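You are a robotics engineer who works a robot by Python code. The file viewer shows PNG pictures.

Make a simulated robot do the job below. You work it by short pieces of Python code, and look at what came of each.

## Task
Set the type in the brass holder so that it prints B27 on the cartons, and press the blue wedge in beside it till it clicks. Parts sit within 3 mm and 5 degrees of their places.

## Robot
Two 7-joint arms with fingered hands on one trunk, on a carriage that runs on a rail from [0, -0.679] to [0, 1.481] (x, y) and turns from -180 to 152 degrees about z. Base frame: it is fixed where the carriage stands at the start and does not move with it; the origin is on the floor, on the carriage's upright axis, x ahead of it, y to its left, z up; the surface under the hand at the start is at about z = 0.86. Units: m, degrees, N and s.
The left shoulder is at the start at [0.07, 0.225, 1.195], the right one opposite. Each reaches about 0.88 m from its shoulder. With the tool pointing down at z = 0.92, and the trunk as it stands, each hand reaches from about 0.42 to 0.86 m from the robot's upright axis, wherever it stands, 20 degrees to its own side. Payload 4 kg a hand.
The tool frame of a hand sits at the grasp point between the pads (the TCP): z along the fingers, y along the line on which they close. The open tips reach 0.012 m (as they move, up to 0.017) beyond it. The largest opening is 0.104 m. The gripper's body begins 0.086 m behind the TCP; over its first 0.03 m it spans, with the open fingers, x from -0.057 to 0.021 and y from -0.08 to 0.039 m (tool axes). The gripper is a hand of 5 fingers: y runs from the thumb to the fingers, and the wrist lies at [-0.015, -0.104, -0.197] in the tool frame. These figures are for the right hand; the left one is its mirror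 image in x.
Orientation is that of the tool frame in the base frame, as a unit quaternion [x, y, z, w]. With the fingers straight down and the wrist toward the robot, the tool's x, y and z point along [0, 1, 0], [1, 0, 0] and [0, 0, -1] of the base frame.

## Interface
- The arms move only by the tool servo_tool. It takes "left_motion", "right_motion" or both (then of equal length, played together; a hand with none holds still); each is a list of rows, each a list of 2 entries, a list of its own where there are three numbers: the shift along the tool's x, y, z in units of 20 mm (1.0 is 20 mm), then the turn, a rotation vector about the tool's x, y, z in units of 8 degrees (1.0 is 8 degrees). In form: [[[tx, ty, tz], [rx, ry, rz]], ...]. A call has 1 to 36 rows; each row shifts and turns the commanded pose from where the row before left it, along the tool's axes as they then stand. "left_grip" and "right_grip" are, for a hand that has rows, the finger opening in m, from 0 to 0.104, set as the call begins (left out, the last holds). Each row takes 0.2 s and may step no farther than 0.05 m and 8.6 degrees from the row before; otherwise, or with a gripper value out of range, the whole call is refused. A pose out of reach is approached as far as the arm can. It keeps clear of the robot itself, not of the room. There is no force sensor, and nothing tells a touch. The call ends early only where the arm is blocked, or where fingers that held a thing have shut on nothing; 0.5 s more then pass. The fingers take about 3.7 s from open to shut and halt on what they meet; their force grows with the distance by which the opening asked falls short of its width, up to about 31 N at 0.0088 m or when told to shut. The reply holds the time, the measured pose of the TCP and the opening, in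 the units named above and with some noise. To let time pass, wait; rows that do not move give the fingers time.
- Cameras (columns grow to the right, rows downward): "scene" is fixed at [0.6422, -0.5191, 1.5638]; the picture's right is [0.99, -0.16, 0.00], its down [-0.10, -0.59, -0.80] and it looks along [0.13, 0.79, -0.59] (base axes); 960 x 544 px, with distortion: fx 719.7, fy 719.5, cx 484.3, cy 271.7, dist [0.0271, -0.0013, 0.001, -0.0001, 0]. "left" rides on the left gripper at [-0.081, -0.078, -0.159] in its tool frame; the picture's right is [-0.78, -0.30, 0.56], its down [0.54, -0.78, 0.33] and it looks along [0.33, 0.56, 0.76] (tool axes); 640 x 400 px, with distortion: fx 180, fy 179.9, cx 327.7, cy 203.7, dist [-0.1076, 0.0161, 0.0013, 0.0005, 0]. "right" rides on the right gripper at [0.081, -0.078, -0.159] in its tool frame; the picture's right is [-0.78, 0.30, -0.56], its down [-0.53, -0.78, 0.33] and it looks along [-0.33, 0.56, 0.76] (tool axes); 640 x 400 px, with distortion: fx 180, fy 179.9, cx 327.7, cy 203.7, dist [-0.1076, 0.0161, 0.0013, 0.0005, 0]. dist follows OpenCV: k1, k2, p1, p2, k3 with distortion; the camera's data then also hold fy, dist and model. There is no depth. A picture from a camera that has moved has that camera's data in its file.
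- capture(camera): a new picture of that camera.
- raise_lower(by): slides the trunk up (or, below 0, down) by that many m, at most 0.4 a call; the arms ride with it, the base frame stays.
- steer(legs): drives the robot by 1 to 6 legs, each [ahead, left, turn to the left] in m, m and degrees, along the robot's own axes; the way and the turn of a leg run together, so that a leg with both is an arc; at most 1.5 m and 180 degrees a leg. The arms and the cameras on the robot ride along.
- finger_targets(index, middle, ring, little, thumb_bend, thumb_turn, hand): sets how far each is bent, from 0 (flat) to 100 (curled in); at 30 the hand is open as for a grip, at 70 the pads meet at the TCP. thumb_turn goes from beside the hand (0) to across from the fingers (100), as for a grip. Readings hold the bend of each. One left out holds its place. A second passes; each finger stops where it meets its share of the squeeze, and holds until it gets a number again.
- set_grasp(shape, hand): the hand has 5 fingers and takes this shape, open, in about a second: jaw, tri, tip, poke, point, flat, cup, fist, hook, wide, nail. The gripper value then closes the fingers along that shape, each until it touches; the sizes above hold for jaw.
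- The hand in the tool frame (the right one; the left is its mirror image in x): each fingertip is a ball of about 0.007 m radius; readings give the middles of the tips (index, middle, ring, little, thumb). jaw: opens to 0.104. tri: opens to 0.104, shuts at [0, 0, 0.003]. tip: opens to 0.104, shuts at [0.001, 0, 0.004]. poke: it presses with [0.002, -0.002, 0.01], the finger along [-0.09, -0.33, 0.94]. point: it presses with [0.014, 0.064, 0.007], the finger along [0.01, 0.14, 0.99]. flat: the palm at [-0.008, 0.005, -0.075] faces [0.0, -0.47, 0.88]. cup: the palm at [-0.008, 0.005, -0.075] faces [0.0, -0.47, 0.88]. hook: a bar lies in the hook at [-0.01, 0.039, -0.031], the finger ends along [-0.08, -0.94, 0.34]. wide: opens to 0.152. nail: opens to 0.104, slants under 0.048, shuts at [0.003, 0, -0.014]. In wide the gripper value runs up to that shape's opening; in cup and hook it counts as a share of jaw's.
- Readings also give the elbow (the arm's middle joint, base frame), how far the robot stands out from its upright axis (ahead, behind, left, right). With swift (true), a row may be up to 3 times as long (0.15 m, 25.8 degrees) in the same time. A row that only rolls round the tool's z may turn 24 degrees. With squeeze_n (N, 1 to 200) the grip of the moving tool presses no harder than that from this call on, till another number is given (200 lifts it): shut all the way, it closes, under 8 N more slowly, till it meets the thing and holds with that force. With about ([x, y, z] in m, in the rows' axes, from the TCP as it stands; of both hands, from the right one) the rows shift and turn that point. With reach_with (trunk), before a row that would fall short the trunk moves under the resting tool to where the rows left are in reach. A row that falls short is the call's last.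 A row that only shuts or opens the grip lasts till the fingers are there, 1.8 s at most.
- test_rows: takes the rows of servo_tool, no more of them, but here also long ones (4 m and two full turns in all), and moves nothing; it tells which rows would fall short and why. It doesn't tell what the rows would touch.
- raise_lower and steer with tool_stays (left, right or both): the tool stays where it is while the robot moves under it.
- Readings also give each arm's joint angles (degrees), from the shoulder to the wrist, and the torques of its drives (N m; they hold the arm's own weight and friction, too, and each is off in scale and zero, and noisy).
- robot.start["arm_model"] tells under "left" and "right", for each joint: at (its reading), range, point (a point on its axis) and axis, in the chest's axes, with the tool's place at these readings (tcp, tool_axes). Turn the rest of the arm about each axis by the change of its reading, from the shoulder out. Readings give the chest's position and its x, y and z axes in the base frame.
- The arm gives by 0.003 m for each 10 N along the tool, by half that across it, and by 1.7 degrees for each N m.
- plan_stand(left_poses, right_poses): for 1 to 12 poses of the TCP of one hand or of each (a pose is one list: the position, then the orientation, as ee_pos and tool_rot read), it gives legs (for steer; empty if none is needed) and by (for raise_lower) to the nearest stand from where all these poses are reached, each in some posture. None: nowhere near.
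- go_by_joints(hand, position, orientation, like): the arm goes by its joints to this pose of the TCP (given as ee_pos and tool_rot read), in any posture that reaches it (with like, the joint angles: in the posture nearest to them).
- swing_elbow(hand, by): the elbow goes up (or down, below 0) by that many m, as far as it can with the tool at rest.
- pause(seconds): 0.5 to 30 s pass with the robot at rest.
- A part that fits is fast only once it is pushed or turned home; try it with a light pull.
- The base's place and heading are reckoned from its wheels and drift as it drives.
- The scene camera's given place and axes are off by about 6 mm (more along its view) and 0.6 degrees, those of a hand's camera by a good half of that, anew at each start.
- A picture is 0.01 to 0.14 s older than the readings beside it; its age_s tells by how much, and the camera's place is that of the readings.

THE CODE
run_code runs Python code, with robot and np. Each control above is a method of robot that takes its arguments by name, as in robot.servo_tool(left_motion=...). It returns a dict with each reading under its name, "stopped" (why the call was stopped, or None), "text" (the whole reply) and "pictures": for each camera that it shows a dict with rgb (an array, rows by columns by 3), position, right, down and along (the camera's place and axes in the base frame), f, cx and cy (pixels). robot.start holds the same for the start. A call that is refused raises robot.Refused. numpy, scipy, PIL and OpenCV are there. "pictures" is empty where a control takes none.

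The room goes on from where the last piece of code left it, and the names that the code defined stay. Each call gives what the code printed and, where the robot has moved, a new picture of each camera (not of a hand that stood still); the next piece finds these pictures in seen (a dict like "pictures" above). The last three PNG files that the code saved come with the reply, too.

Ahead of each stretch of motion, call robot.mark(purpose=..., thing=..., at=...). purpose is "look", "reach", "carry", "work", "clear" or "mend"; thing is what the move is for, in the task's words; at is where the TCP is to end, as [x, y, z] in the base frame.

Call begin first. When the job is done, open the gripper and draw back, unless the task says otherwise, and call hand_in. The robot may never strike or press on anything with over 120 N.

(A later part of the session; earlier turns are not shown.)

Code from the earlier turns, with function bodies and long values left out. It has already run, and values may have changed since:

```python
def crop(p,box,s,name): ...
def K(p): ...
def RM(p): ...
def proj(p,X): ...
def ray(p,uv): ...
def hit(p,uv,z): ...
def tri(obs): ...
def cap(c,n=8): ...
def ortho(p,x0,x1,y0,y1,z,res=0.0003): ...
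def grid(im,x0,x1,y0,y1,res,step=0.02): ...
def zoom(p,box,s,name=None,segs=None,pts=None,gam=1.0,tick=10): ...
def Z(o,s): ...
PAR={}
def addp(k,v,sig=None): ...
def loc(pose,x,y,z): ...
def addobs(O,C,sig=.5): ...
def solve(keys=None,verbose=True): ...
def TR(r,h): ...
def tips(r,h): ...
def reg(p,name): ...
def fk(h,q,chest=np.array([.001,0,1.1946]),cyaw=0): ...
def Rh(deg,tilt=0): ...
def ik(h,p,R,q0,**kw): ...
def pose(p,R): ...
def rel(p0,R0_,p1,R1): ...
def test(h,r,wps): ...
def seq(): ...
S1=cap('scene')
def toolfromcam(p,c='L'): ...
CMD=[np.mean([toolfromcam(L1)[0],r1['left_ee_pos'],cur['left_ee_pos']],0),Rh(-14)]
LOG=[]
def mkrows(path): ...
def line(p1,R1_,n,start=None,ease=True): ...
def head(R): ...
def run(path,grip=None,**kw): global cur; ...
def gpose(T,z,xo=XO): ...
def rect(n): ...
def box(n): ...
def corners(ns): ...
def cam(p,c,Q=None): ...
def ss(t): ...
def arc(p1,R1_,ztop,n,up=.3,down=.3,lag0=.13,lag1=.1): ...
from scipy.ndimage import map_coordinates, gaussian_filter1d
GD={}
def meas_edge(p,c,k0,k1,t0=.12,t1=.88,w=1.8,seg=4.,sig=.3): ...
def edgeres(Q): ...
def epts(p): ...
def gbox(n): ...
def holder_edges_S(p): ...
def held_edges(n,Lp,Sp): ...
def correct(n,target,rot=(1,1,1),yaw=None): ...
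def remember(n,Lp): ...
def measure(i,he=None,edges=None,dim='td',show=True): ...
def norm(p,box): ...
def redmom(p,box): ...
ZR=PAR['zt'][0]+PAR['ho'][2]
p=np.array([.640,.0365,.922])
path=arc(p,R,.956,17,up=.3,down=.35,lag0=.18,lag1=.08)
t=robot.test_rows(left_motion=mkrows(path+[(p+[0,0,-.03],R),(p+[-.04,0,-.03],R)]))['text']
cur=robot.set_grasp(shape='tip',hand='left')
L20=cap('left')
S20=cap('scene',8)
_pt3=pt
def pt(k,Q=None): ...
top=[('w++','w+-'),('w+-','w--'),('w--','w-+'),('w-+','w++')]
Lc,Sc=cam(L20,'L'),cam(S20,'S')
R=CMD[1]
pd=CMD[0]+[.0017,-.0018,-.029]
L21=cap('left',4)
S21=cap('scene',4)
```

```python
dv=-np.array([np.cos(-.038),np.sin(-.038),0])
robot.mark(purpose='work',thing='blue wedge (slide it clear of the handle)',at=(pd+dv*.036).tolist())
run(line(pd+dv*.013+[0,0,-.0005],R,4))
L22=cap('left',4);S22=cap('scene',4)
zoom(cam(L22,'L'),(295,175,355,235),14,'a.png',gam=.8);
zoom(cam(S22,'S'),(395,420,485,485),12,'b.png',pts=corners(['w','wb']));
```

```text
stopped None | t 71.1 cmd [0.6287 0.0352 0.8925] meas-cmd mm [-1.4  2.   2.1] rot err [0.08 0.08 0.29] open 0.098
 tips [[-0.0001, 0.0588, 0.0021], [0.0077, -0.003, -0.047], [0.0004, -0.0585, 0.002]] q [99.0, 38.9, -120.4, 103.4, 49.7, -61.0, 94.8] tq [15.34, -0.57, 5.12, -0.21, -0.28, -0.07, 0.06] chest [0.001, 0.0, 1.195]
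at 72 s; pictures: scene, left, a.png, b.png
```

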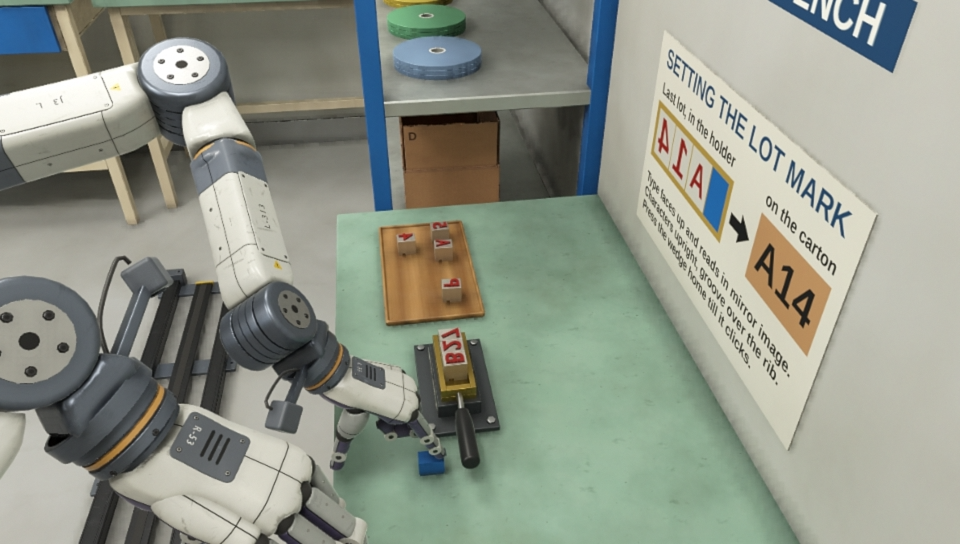

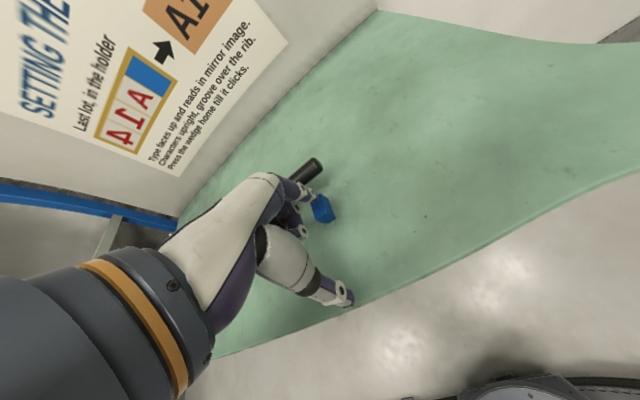

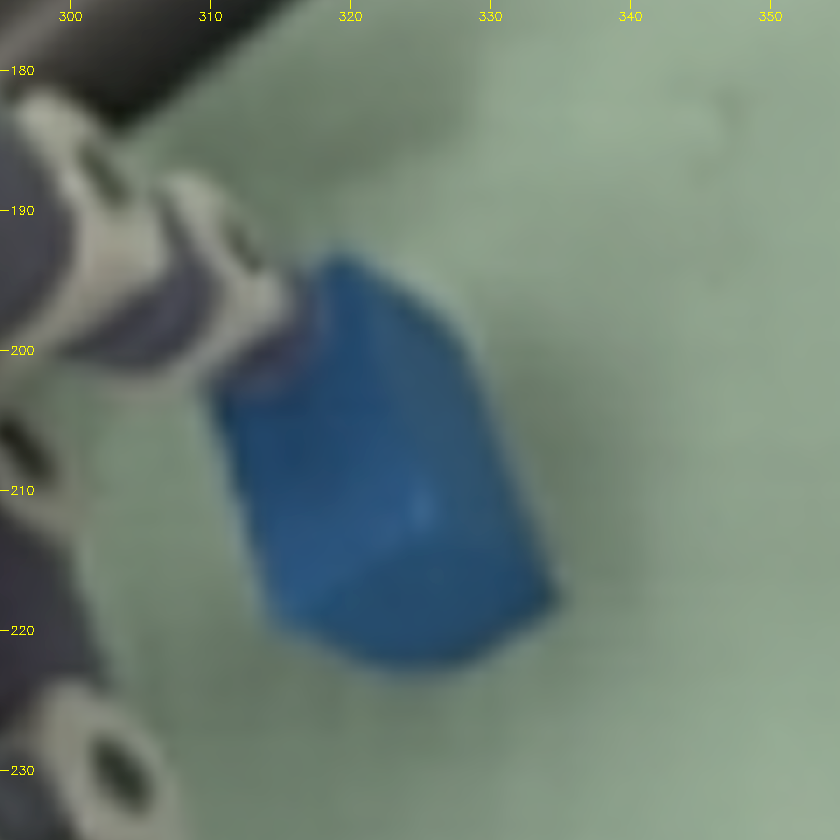

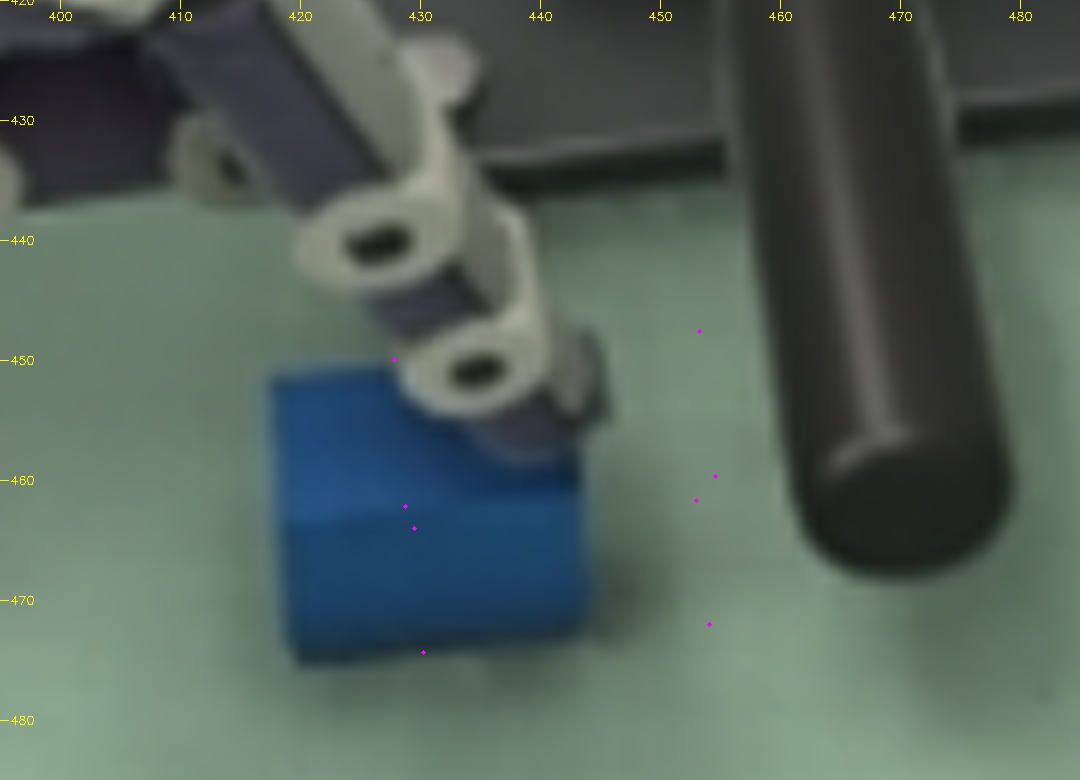

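```python
pe=pd+dv*.036+[0,0,-.0003]
run(line(pe,R,5)+[(pe+[0,0,.004],R),(pe+[.001,0,.010],R)])
L23=cap('left');S23=cap('scene');reg(L23,'L23')
GD['G23']='wd'
addp('G23',[PAR['W'][0]-.0358,PAR['W'][1]+.0012,PAR['zt'][0],0,0,-.03],[.003,.003,.0001,.001,.001,.1])
def wedge_edges(n,Lp,Sp,w=1.8):
    for k0,k1,t0,t1 in (('t-+','t--',.15,.85),('t--','t+-',.1,.9),('b--','b+-',.1,.9),('t--','b--',.1,.6),('t+-','b+-',.1,.6)): meas_edge(Sp,'S',n+k0,n+k1,t0,t1,w=w)
    for k0,k1,t0,t1 in (('t++','t-+',.3,.85),('b+-','b--',.1,.9),('t+-','b+-',.1,.6),('t-+','b-+',.1,.6),('b--','b-+',.1,.9)): meas_edge(Lp,'L',n+k0,n+k1,t0,t1,w=w)
for it in range(3): wedge_edges('G23',L23,S23); solve(['G23','nL23'],it==2)
print(PAR['nL23'],toolfromcam(L23)[0]+PAR['nL23'][:3]-CMD[0])
zoom(cam(L23,'L'),(295,175,355,235),14,'a.png',gam=.8,segs=gbox('G23'));
zoom(cam(S23,'S'),(375,420,485,485),10,'b.png',segs=gbox('G23'));
```

```text
stopped None | t 75.9 cmd [0.6067 0.0361 0.9027] meas-cmd mm [-1.8  1.9  1. ] rot err [0.08 0.24 0.2 ] open 0.0979
 tips [[-0.0001, 0.0588, 0.0021], [0.0077, -0.003, -0.047], [0.0004, -0.0585, 0.002]] q [100.7, 40.2, -120.7, 108.5, 49.5, -63.6, 97.0] tq [16.38, -0.96, 5.95, -0.34, -0.5, -0.11, 0.0] chest [0.0011, 0.0001, 1.1949]
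rms 0.8911166816874652
G23 [ 0.6528  0.0368  0.8616  0.0001  0.     -0.0526] +- [0.0002 0.0002 0.0001 0.001  0.001  0.0154] 
[ 0.     -0.0014 -0.0003 -0.001   0.0001 -0.0004] [-0.0003  0.0014  0.0008]
at 77 s; pictures: scene, left, a.png, b.png
```

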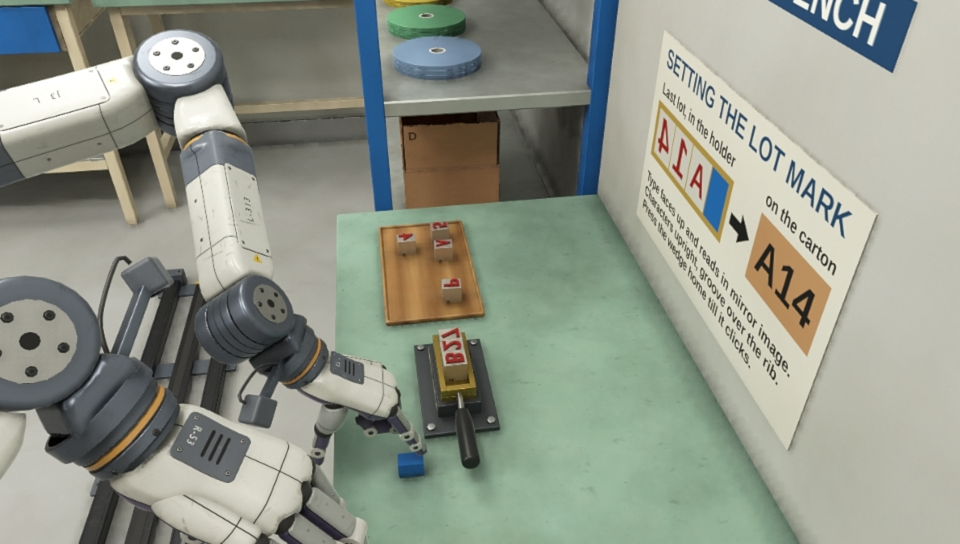

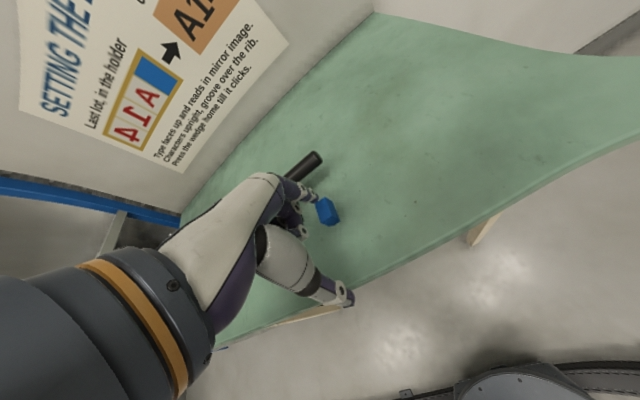

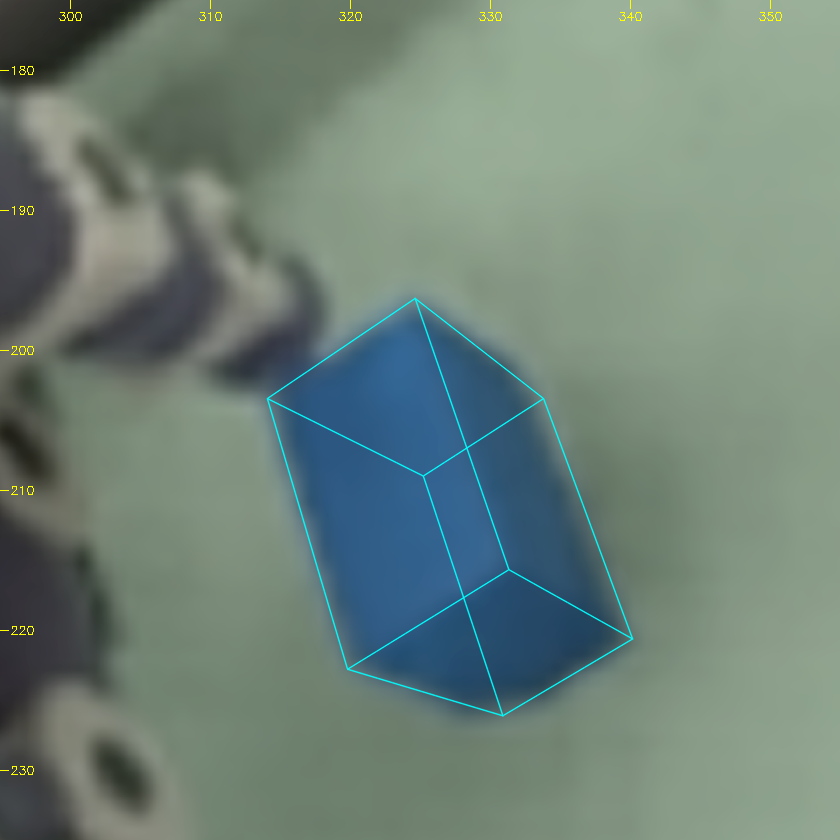

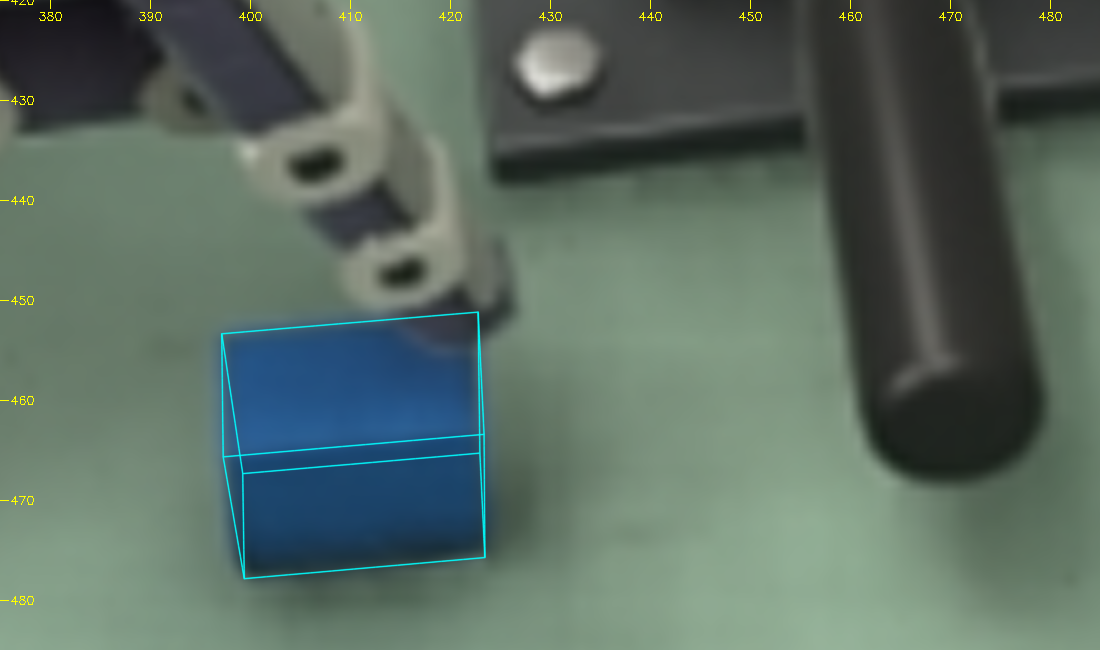

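```python
p=np.array([.6540,.0353,.8818]);R=Rh(-3.)
robot.mark(purpose='reach',thing='blue wedge',at=p.tolist())
run(arc(p,R,.906,15,up=.15,down=.4,lag0=0,lag1=.25),grip=.046)
L24=cap('left',4);S24=cap('scene',4)
zoom(cam(L24,'L'),(300,195,370,280),11,'a.png',gam=.7,pts=corners(['G23t'])+list(tips(cur,'left')));
zoom(cam(S24,'S'),(375,420,485,490),10,'b.png',pts=corners(['G23t'])+list(tips(cur,'left')));
print(tips(cur,'left'))
```

```text
stopped None | t 80.4 cmd [0.654  0.0353 0.8818] meas-cmd mm [0.1 1.7 1.4] rot err [-0.   -0.16  0.25] open 0.0465
 tips [[-0.0002, 0.0303, 0.004], [0.0084, -0.0034, -0.0469], [-0.0004, -0.0309, 0.0034]] q [97.6, 37.6, -120.7, 97.5, 50.4, -56.5, 90.8] tq [16.93, -1.48, 6.02, -0.65, -0.63, 0.03, 0.1] chest [-0.0003, 0.0, 1.1942]
[[0.6844 0.0353 0.8793]
 [0.651  0.0456 0.9301]
 [0.648  0.0622 0.9385]
 [0.6475 0.0727 0.945 ]
 [0.6232 0.0381 0.8797]]
at 80 s; pictures: scene, left, a.png, b.png
```

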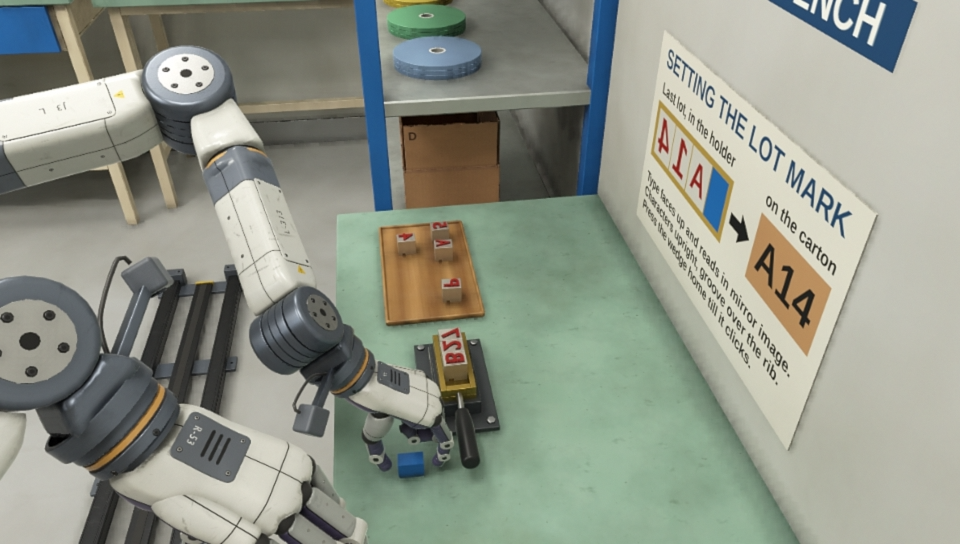

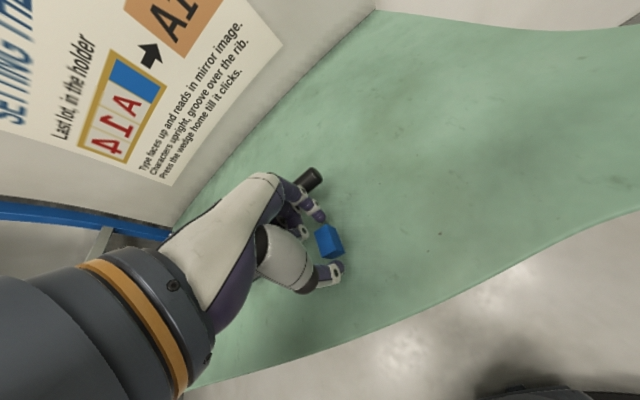

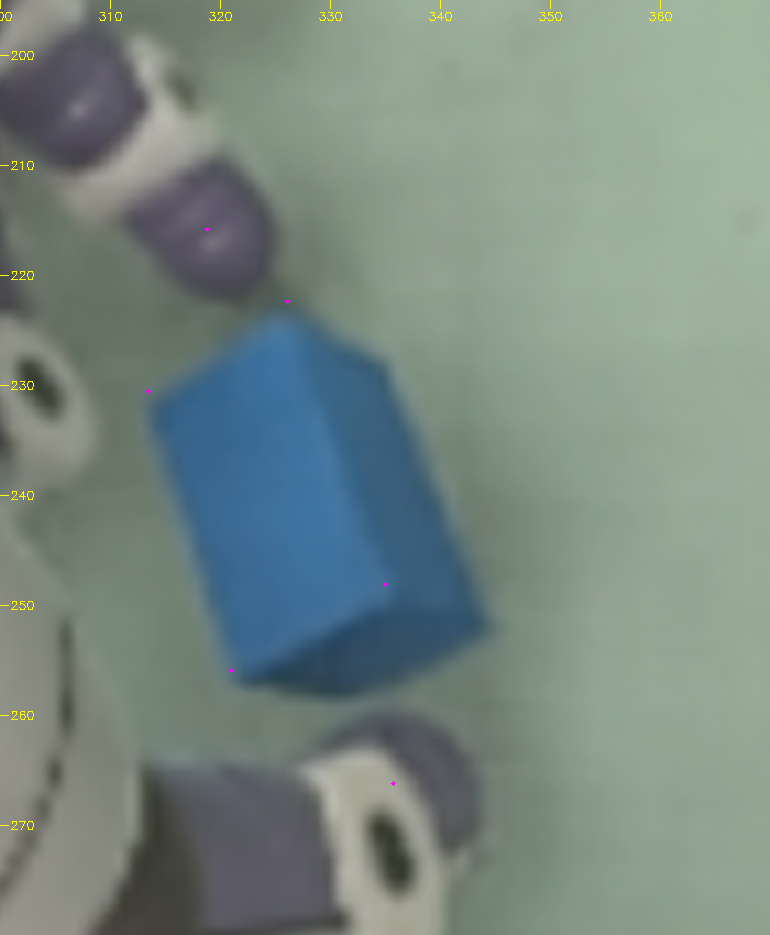

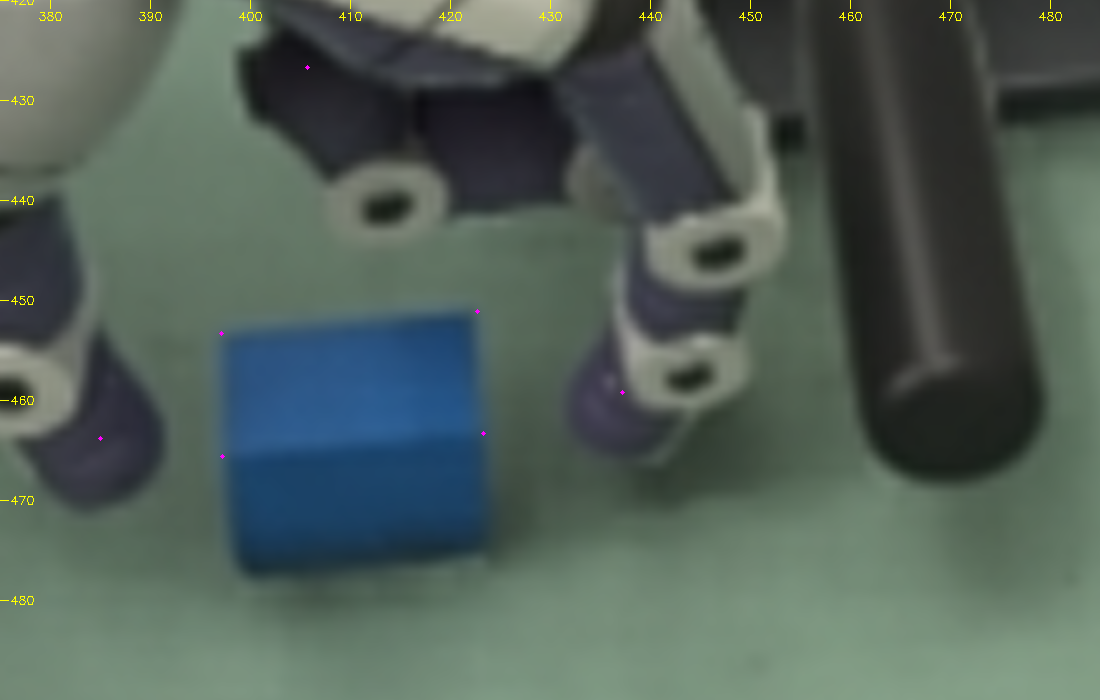

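```python
run([(CMD[0],CMD[1])]*3,grip=0.0,squeeze_n=10)
assert .02<cur['left_opening']<.031
L25=cap('left',4); remember('G23',L25)
tgt=np.array([.7221,.1304,.9352])
path=arc(tgt,Rh(0),.952,19,up=.42,down=.25,lag0=.24,lag1=.14)
print(np.abs(np.array(mkrows(path))).max(0))
robot.mark(purpose='carry',thing='blue wedge',at=[.7221,.1326,.922])
run(path)
HE4=[('ho-+','ho--',.8,.97),('ho--','ho+-',.05,.35),('ho--','ho+-',.6,.95),('pl-+','pl--',.2,.9),('pl++','pl+-',.87,.97),('pl--','pl+-',.05,.42),('pl--','pl+-',.8,.97)]
measure(26,HE4,wedge_edges,'wd')
```

```text
stopped None | t 82.6 cmd [0.654  0.0353 0.8818] meas-cmd mm [0.  1.8 1.4] rot err [-0.   -0.16  0.25] open 0.0257
 tips [[0.0, 0.0177, 0.0043], [0.0072, -0.0028, -0.0556], [0.0008, -0.0215, 0.0025]] q [97.6, 37.6, -120.7, 97.5, 50.4, -56.5, 90.8] tq [17.51, -1.32, 5.89, -0.59, -0.53, 0.0, 0.07] chest [-0.0003, 0.0001, 1.1942]
[[0.5651 0.3805 0.6464]
 [0.     0.     0.0437]]
stopped None | t 86.7 cmd [0.7221 0.1304 0.9352] meas-cmd mm [0.  1.4 0. ] rot err [-0.08  0.08  0.16] open 0.0257
 tips [[0.0, 0.0177, 0.0043], [0.0079, -0.0021, -0.0587], [0.0008, -0.0215, 0.0025]] q [102.8, 46.5, -120.1, 88.2, 62.9, -51.2, 70.7] tq [17.08, -2.68, 6.35, -1.64, -0.54, 0.29, 0.09] chest [-0.0011, -0.0001, 1.1964]
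rigid pred rel rim centre mm [  1.85 -37.74   4.02] [-0.1   0.23 -0.2 ] pose noise [ 0.0008  0.0006 -0.0006  0.0007 -0.0006 -0.0008]
fit        rel rim centre mm [  1.01 -37.32   4.63] [-0.54 -1.37 -1.54]
at 87 s; pictures: scene, left, a.png, b.png
```

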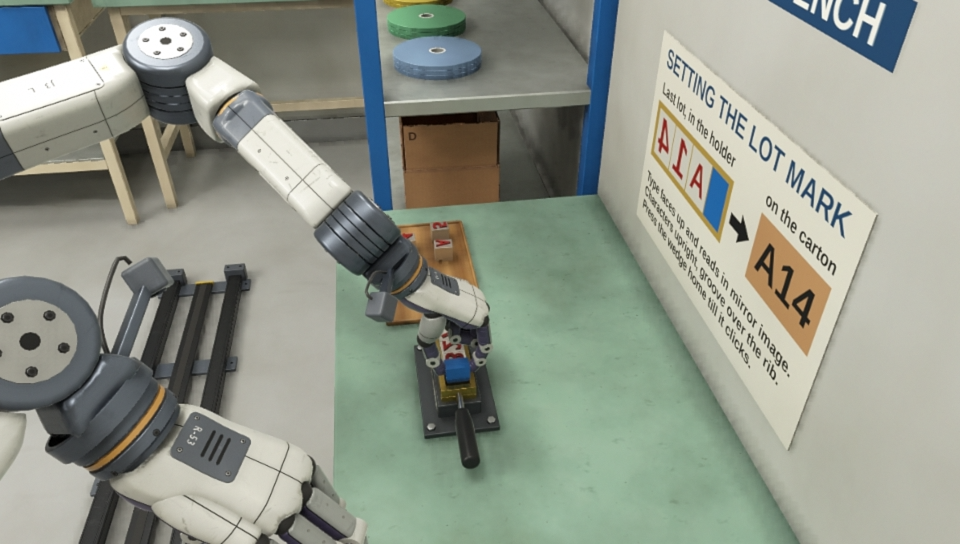

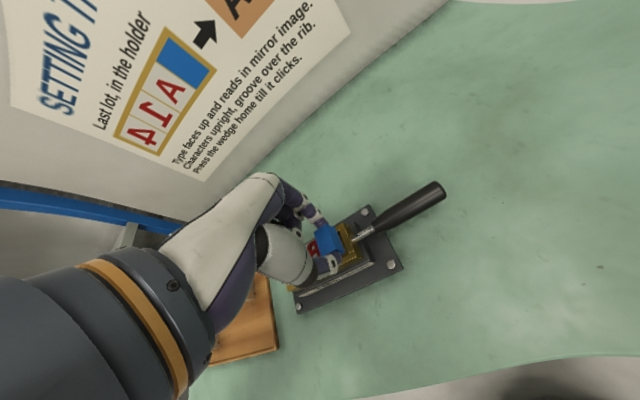

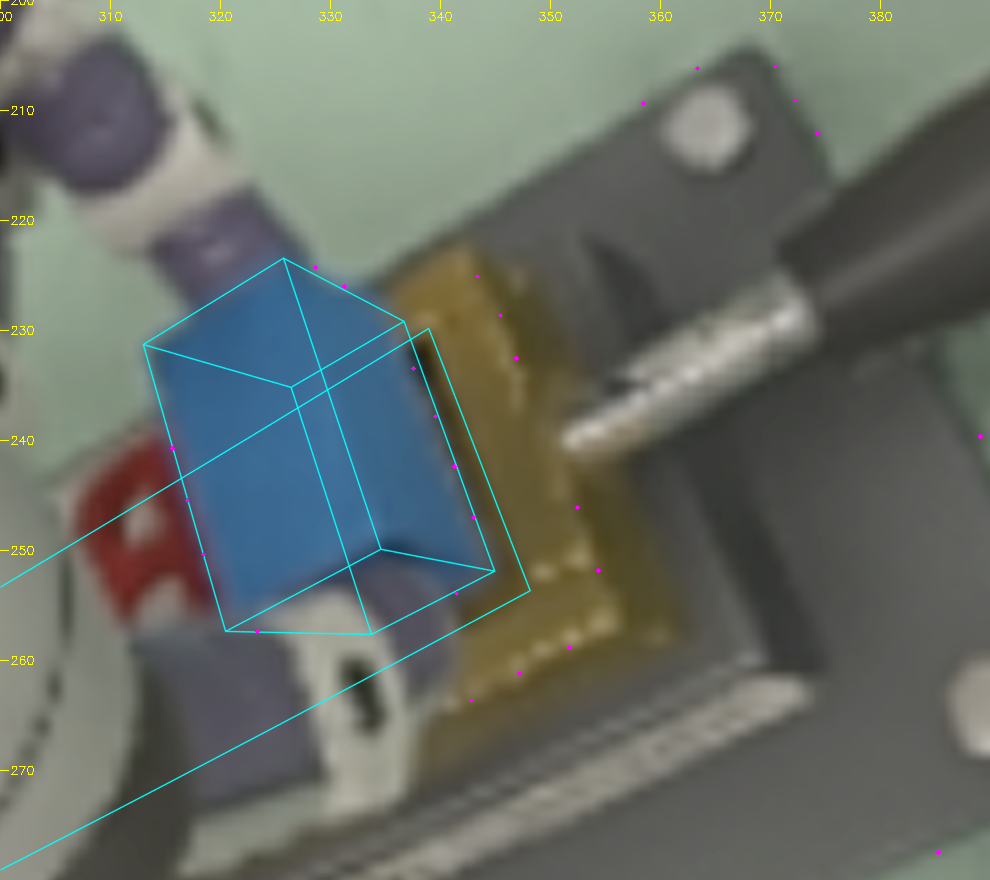

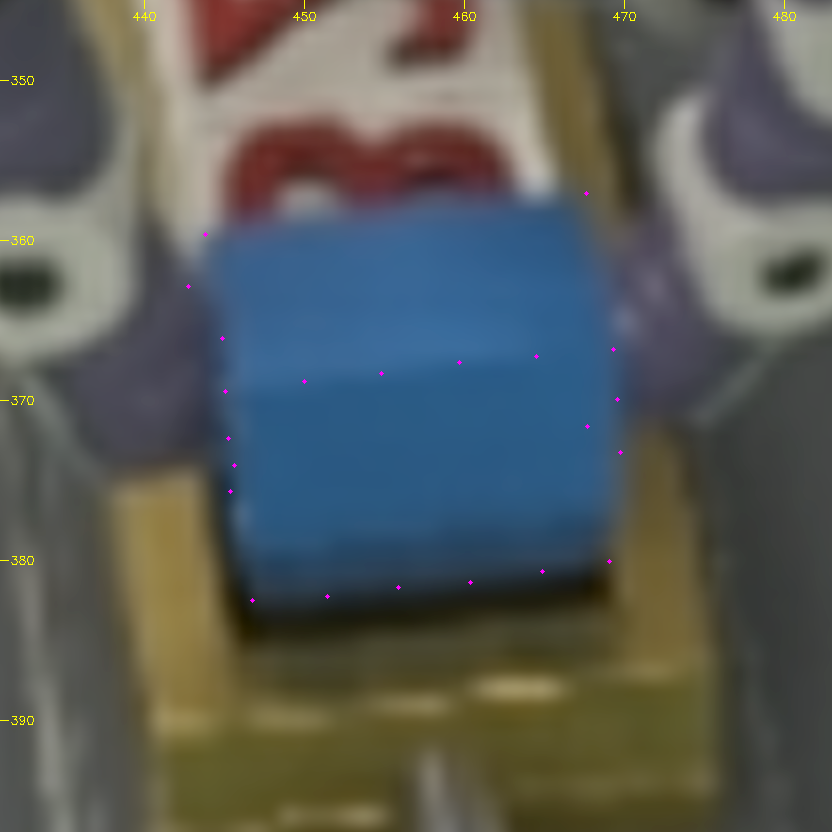

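```python
remember('G26',L26)
p0=CMD[0].copy();R=Rh(.8)
run([(p0+np.array(d)/1000,R) for d in ([-.3,.6,-1],[-.55,1.2,-2.5],[-.55,1.2,-4],[-.55,1.2,-5.5],[-.55,1.2,-7],[-.55,1.2,-8.5],[-.55,1.2,-9.6])])
def wedge_edges2(n,Lp,Sp,w=1.5):
    for k0,k1,t0,t1 in (('t-+','t++',.15,.85),('t--','t+-',.1,.9),('t--','b--',.1,.45),('t+-','b+-',.1,.45)): meas_edge(Sp,'S',n+k0,n+k1,t0,t1,w=w)
    for k0,k1,t0,t1 in (('t++','t-+',.15,.85),('t++','t+-',.15,.85),('t+-','b+-',.1,.45),('t+-','t--',.1,.9)): meas_edge(Lp,'L',n+k0,n+k1,t0,t1,w=w)
measure(27,HE4,wedge_edges2,'wd')
```

```text
stopped None | t 88.4 cmd [0.7215 0.1316 0.9256] meas-cmd mm [-1.2  1.4  1.1] rot err [-0.24  0.08 -0.15] open 0.0257
 tips [[0.0, 0.0177, 0.0043], [0.0079, -0.0021, -0.0587], [-0.0004, -0.0211, 0.003]] q [101.7, 46.4, -120.1, 88.1, 61.5, -50.9, 72.1] tq [16.59, -2.58, 6.12, -1.27, -0.46, 0.26, 0.09] chest [-0.0011, -0.0, 1.1964]
rigid pred rel rim centre mm [  0.6  -35.66  -5.27] [-0.56 -1.22 -1.01] pose noise [ 0.0006  0.0005 -0.0008  0.0008 -0.0001 -0.001 ]
fit        rel rim centre mm [ -0.09 -36.05  -3.29] [ 1.95 -0.15 -0.03]
at 88 s; pictures: scene, left, a.png, b.png
```

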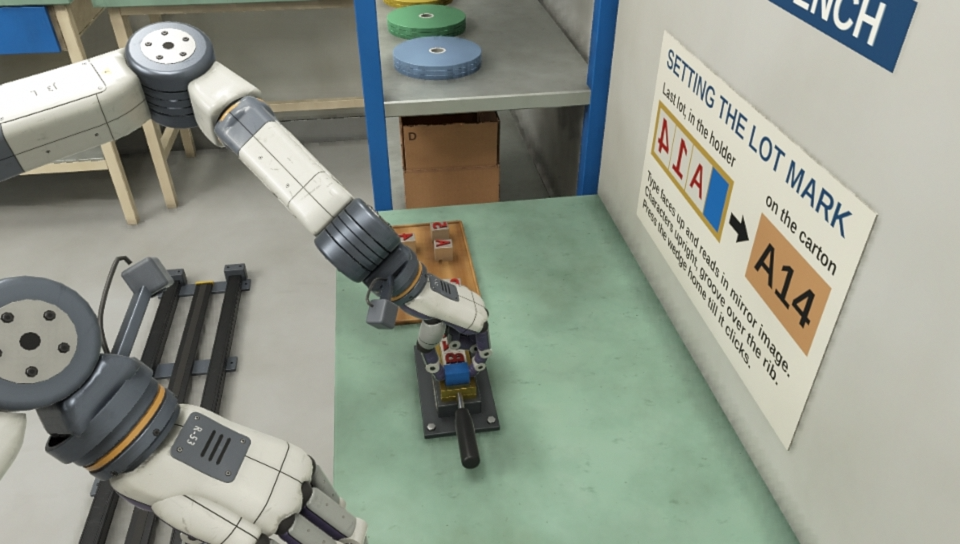

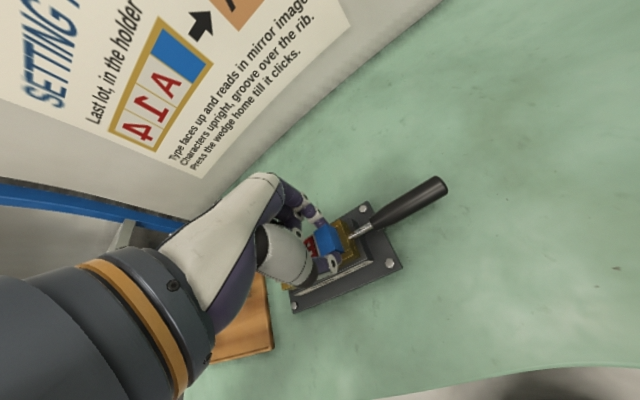

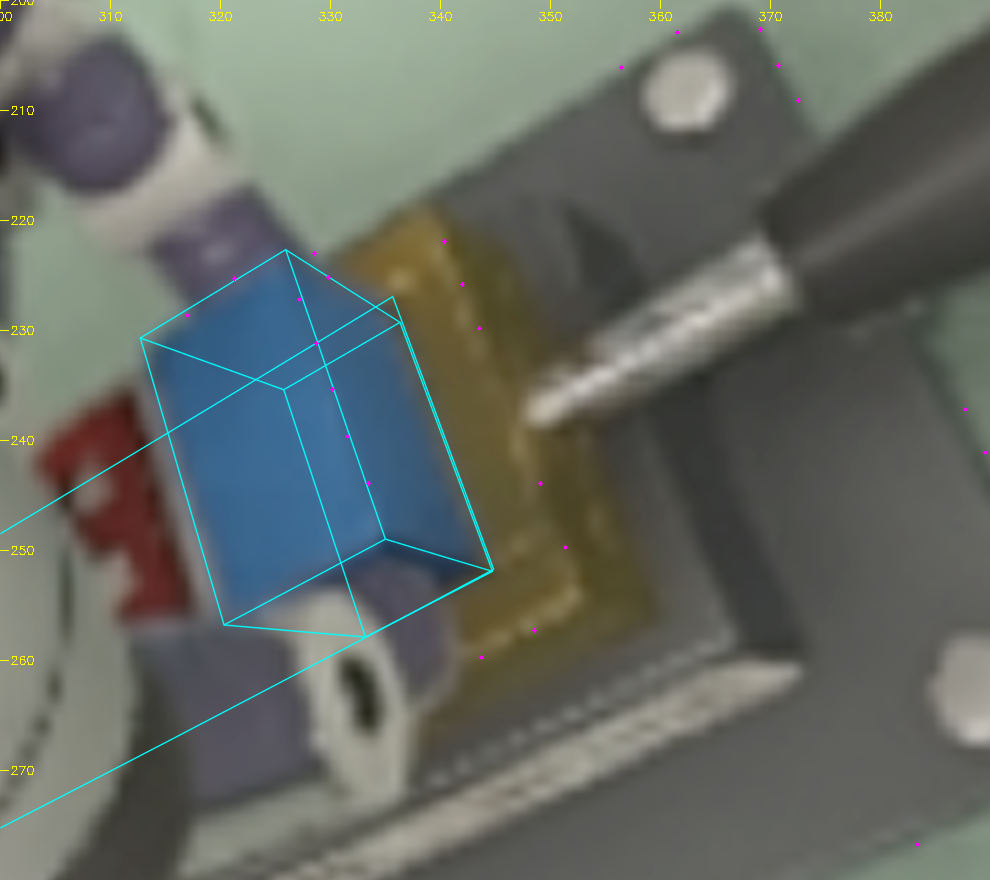

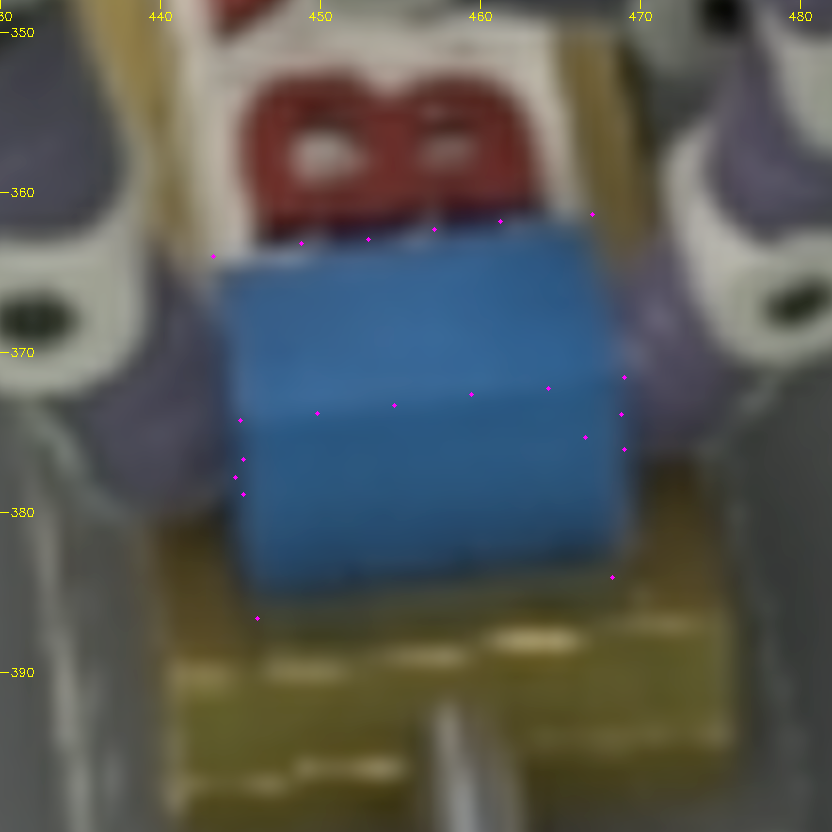

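```python
def wedge_top(Sp,z0):
    # height of the wedge's near top edge over the rim, taking its face 0.4 mm off the end wall
    q=cam(Sp,'S'); zs=np.arange(z0-.005,z0+.005,.0001); xs=np.linspace(-.011,.011,23)
    X=np.array([[loc(PAR['H'],x,-.0451,ZR+z) for z in zs] for x in xs]); uv=proj(q,X)
    pr=map_coordinates(Sp['rgb'].astype(float).mean(2),[uv[...,1],uv[...,0]],order=3).mean(0)
    g=gaussian_filter1d(pr,5,order=1,mode='nearest'); return round(zs[np.argmax(np.abs(g))]*1000,1)
print(wedge_top(S27,.019))
run(line(CMD[0]+[0.0001,0,-.0035],CMD[1],4))
measure(28,HE4,wedge_edges2,'wd');print(wedge_top(S28,.016))
```

```text
19.3
stopped None | t 89.5 cmd [0.7216 0.1316 0.9221] meas-cmd mm [0.1 1.8 1.9] rot err [-0.24  0.08 -0.15] open 0.0257
 tips [[0.0, 0.0177, 0.0043], [0.0079, -0.0021, -0.0587], [-0.0004, -0.0211, 0.003]] q [101.3, 46.4, -120.1, 87.9, 61.3, -50.6, 72.2] tq [16.73, -2.7, 5.98, -1.11, -0.5, 0.29, 0.1] chest [-0.0011, -0.0, 1.1964]
rigid pred rel rim centre mm [  0.78 -35.39  -7.95] [-0.57 -1.37 -1.08] pose noise [ 0.0013 -0.0004 -0.0005  0.0002  0.     -0.0009]
fit        rel rim centre mm [  0.71 -34.86  -6.49] [ 2.94 -1.54 -1.13]
16.9
at 90 s; pictures: scene, a.png, b.png
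```

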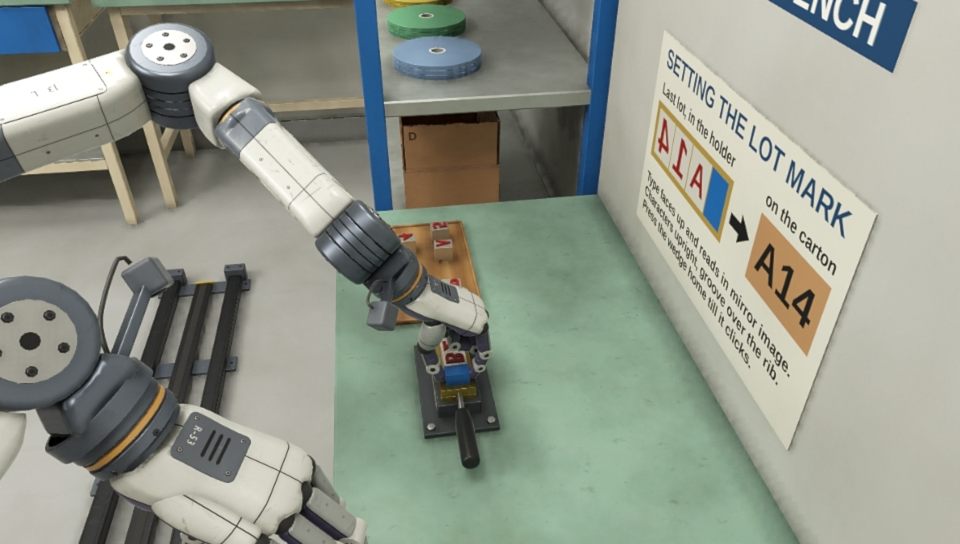

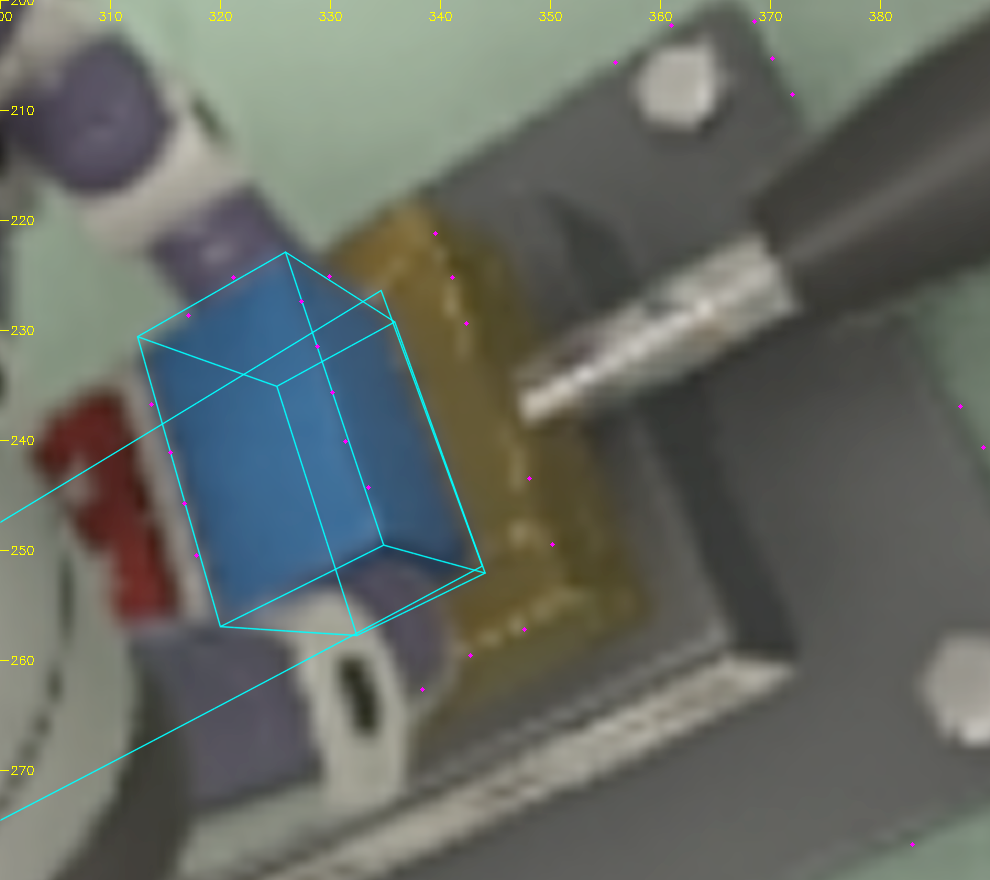

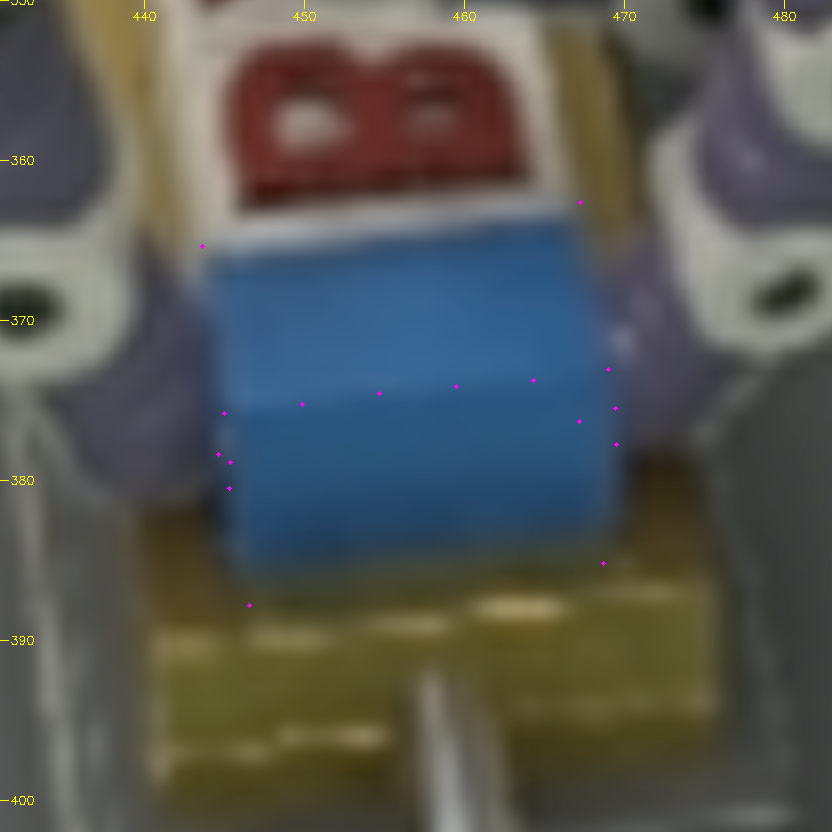

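```python
def force(r,r0):
    q=np.array(r['left_joint angles']); kw=dict(chest=np.array(r['chest position']),cyaw=-14); p0=fk('left',q,**kw)[0]
    J=np.array([(fk('left',q+np.eye(7)[i]*.01,**kw)[0]-p0)/np.radians(.01) for i in range(7)])
    return np.round(np.linalg.lstsq(J,np.array(r['left_joint torques'])-r0['left_joint torques'],rcond=None)[0],1)
free=LOG[-3][2]
robot.mark(purpose='work',thing='blue wedge (press it home)',at=(CMD[0]+[0,0,-.004]).tolist())
run([(CMD[0],CMD[1])]+line(CMD[0]+[-.0002,-.0002,-.004],CMD[1],4),grip=0.0,squeeze_n=20)
print('force',force(cur,free))
measure(29,HE4,wedge_edges2,'wd');print(wedge_top(S29,.015))
```

```text
stopped None | t 90.8 cmd [0.7214 0.1314 0.9181] meas-cmd mm [-0.1  2.9  3.8] rot err [-0.08 -0.08  0.33] open 0.0241
 tips [[-0.0051, 0.0179, 0.004], [0.0073, -0.0015, -0.0572], [-0.0004, -0.0211, 0.003]] q [101.1, 46.4, -120.1, 88.0, 60.5, -50.9, 73.2] tq [14.56, -4.47, 5.77, 0.68, 0.06, 0.91, 0.04] chest [-0.0003, 0.0005, 1.1963]
force [-2.4 -3.4 -3.5]
rigid pred rel rim centre mm [  0.71 -33.26  -8.81] [-0.4  -1.66 -0.43] pose noise [ 0.0011  0.0005 -0.0014  0.0008 -0.0002 -0.0012]
fit        rel rim centre mm [ -0.77 -29.86  -5.58] [14.31  2.79 -0.01]
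15.9
at 91 s; pictures: scene, a.png, b.png
```

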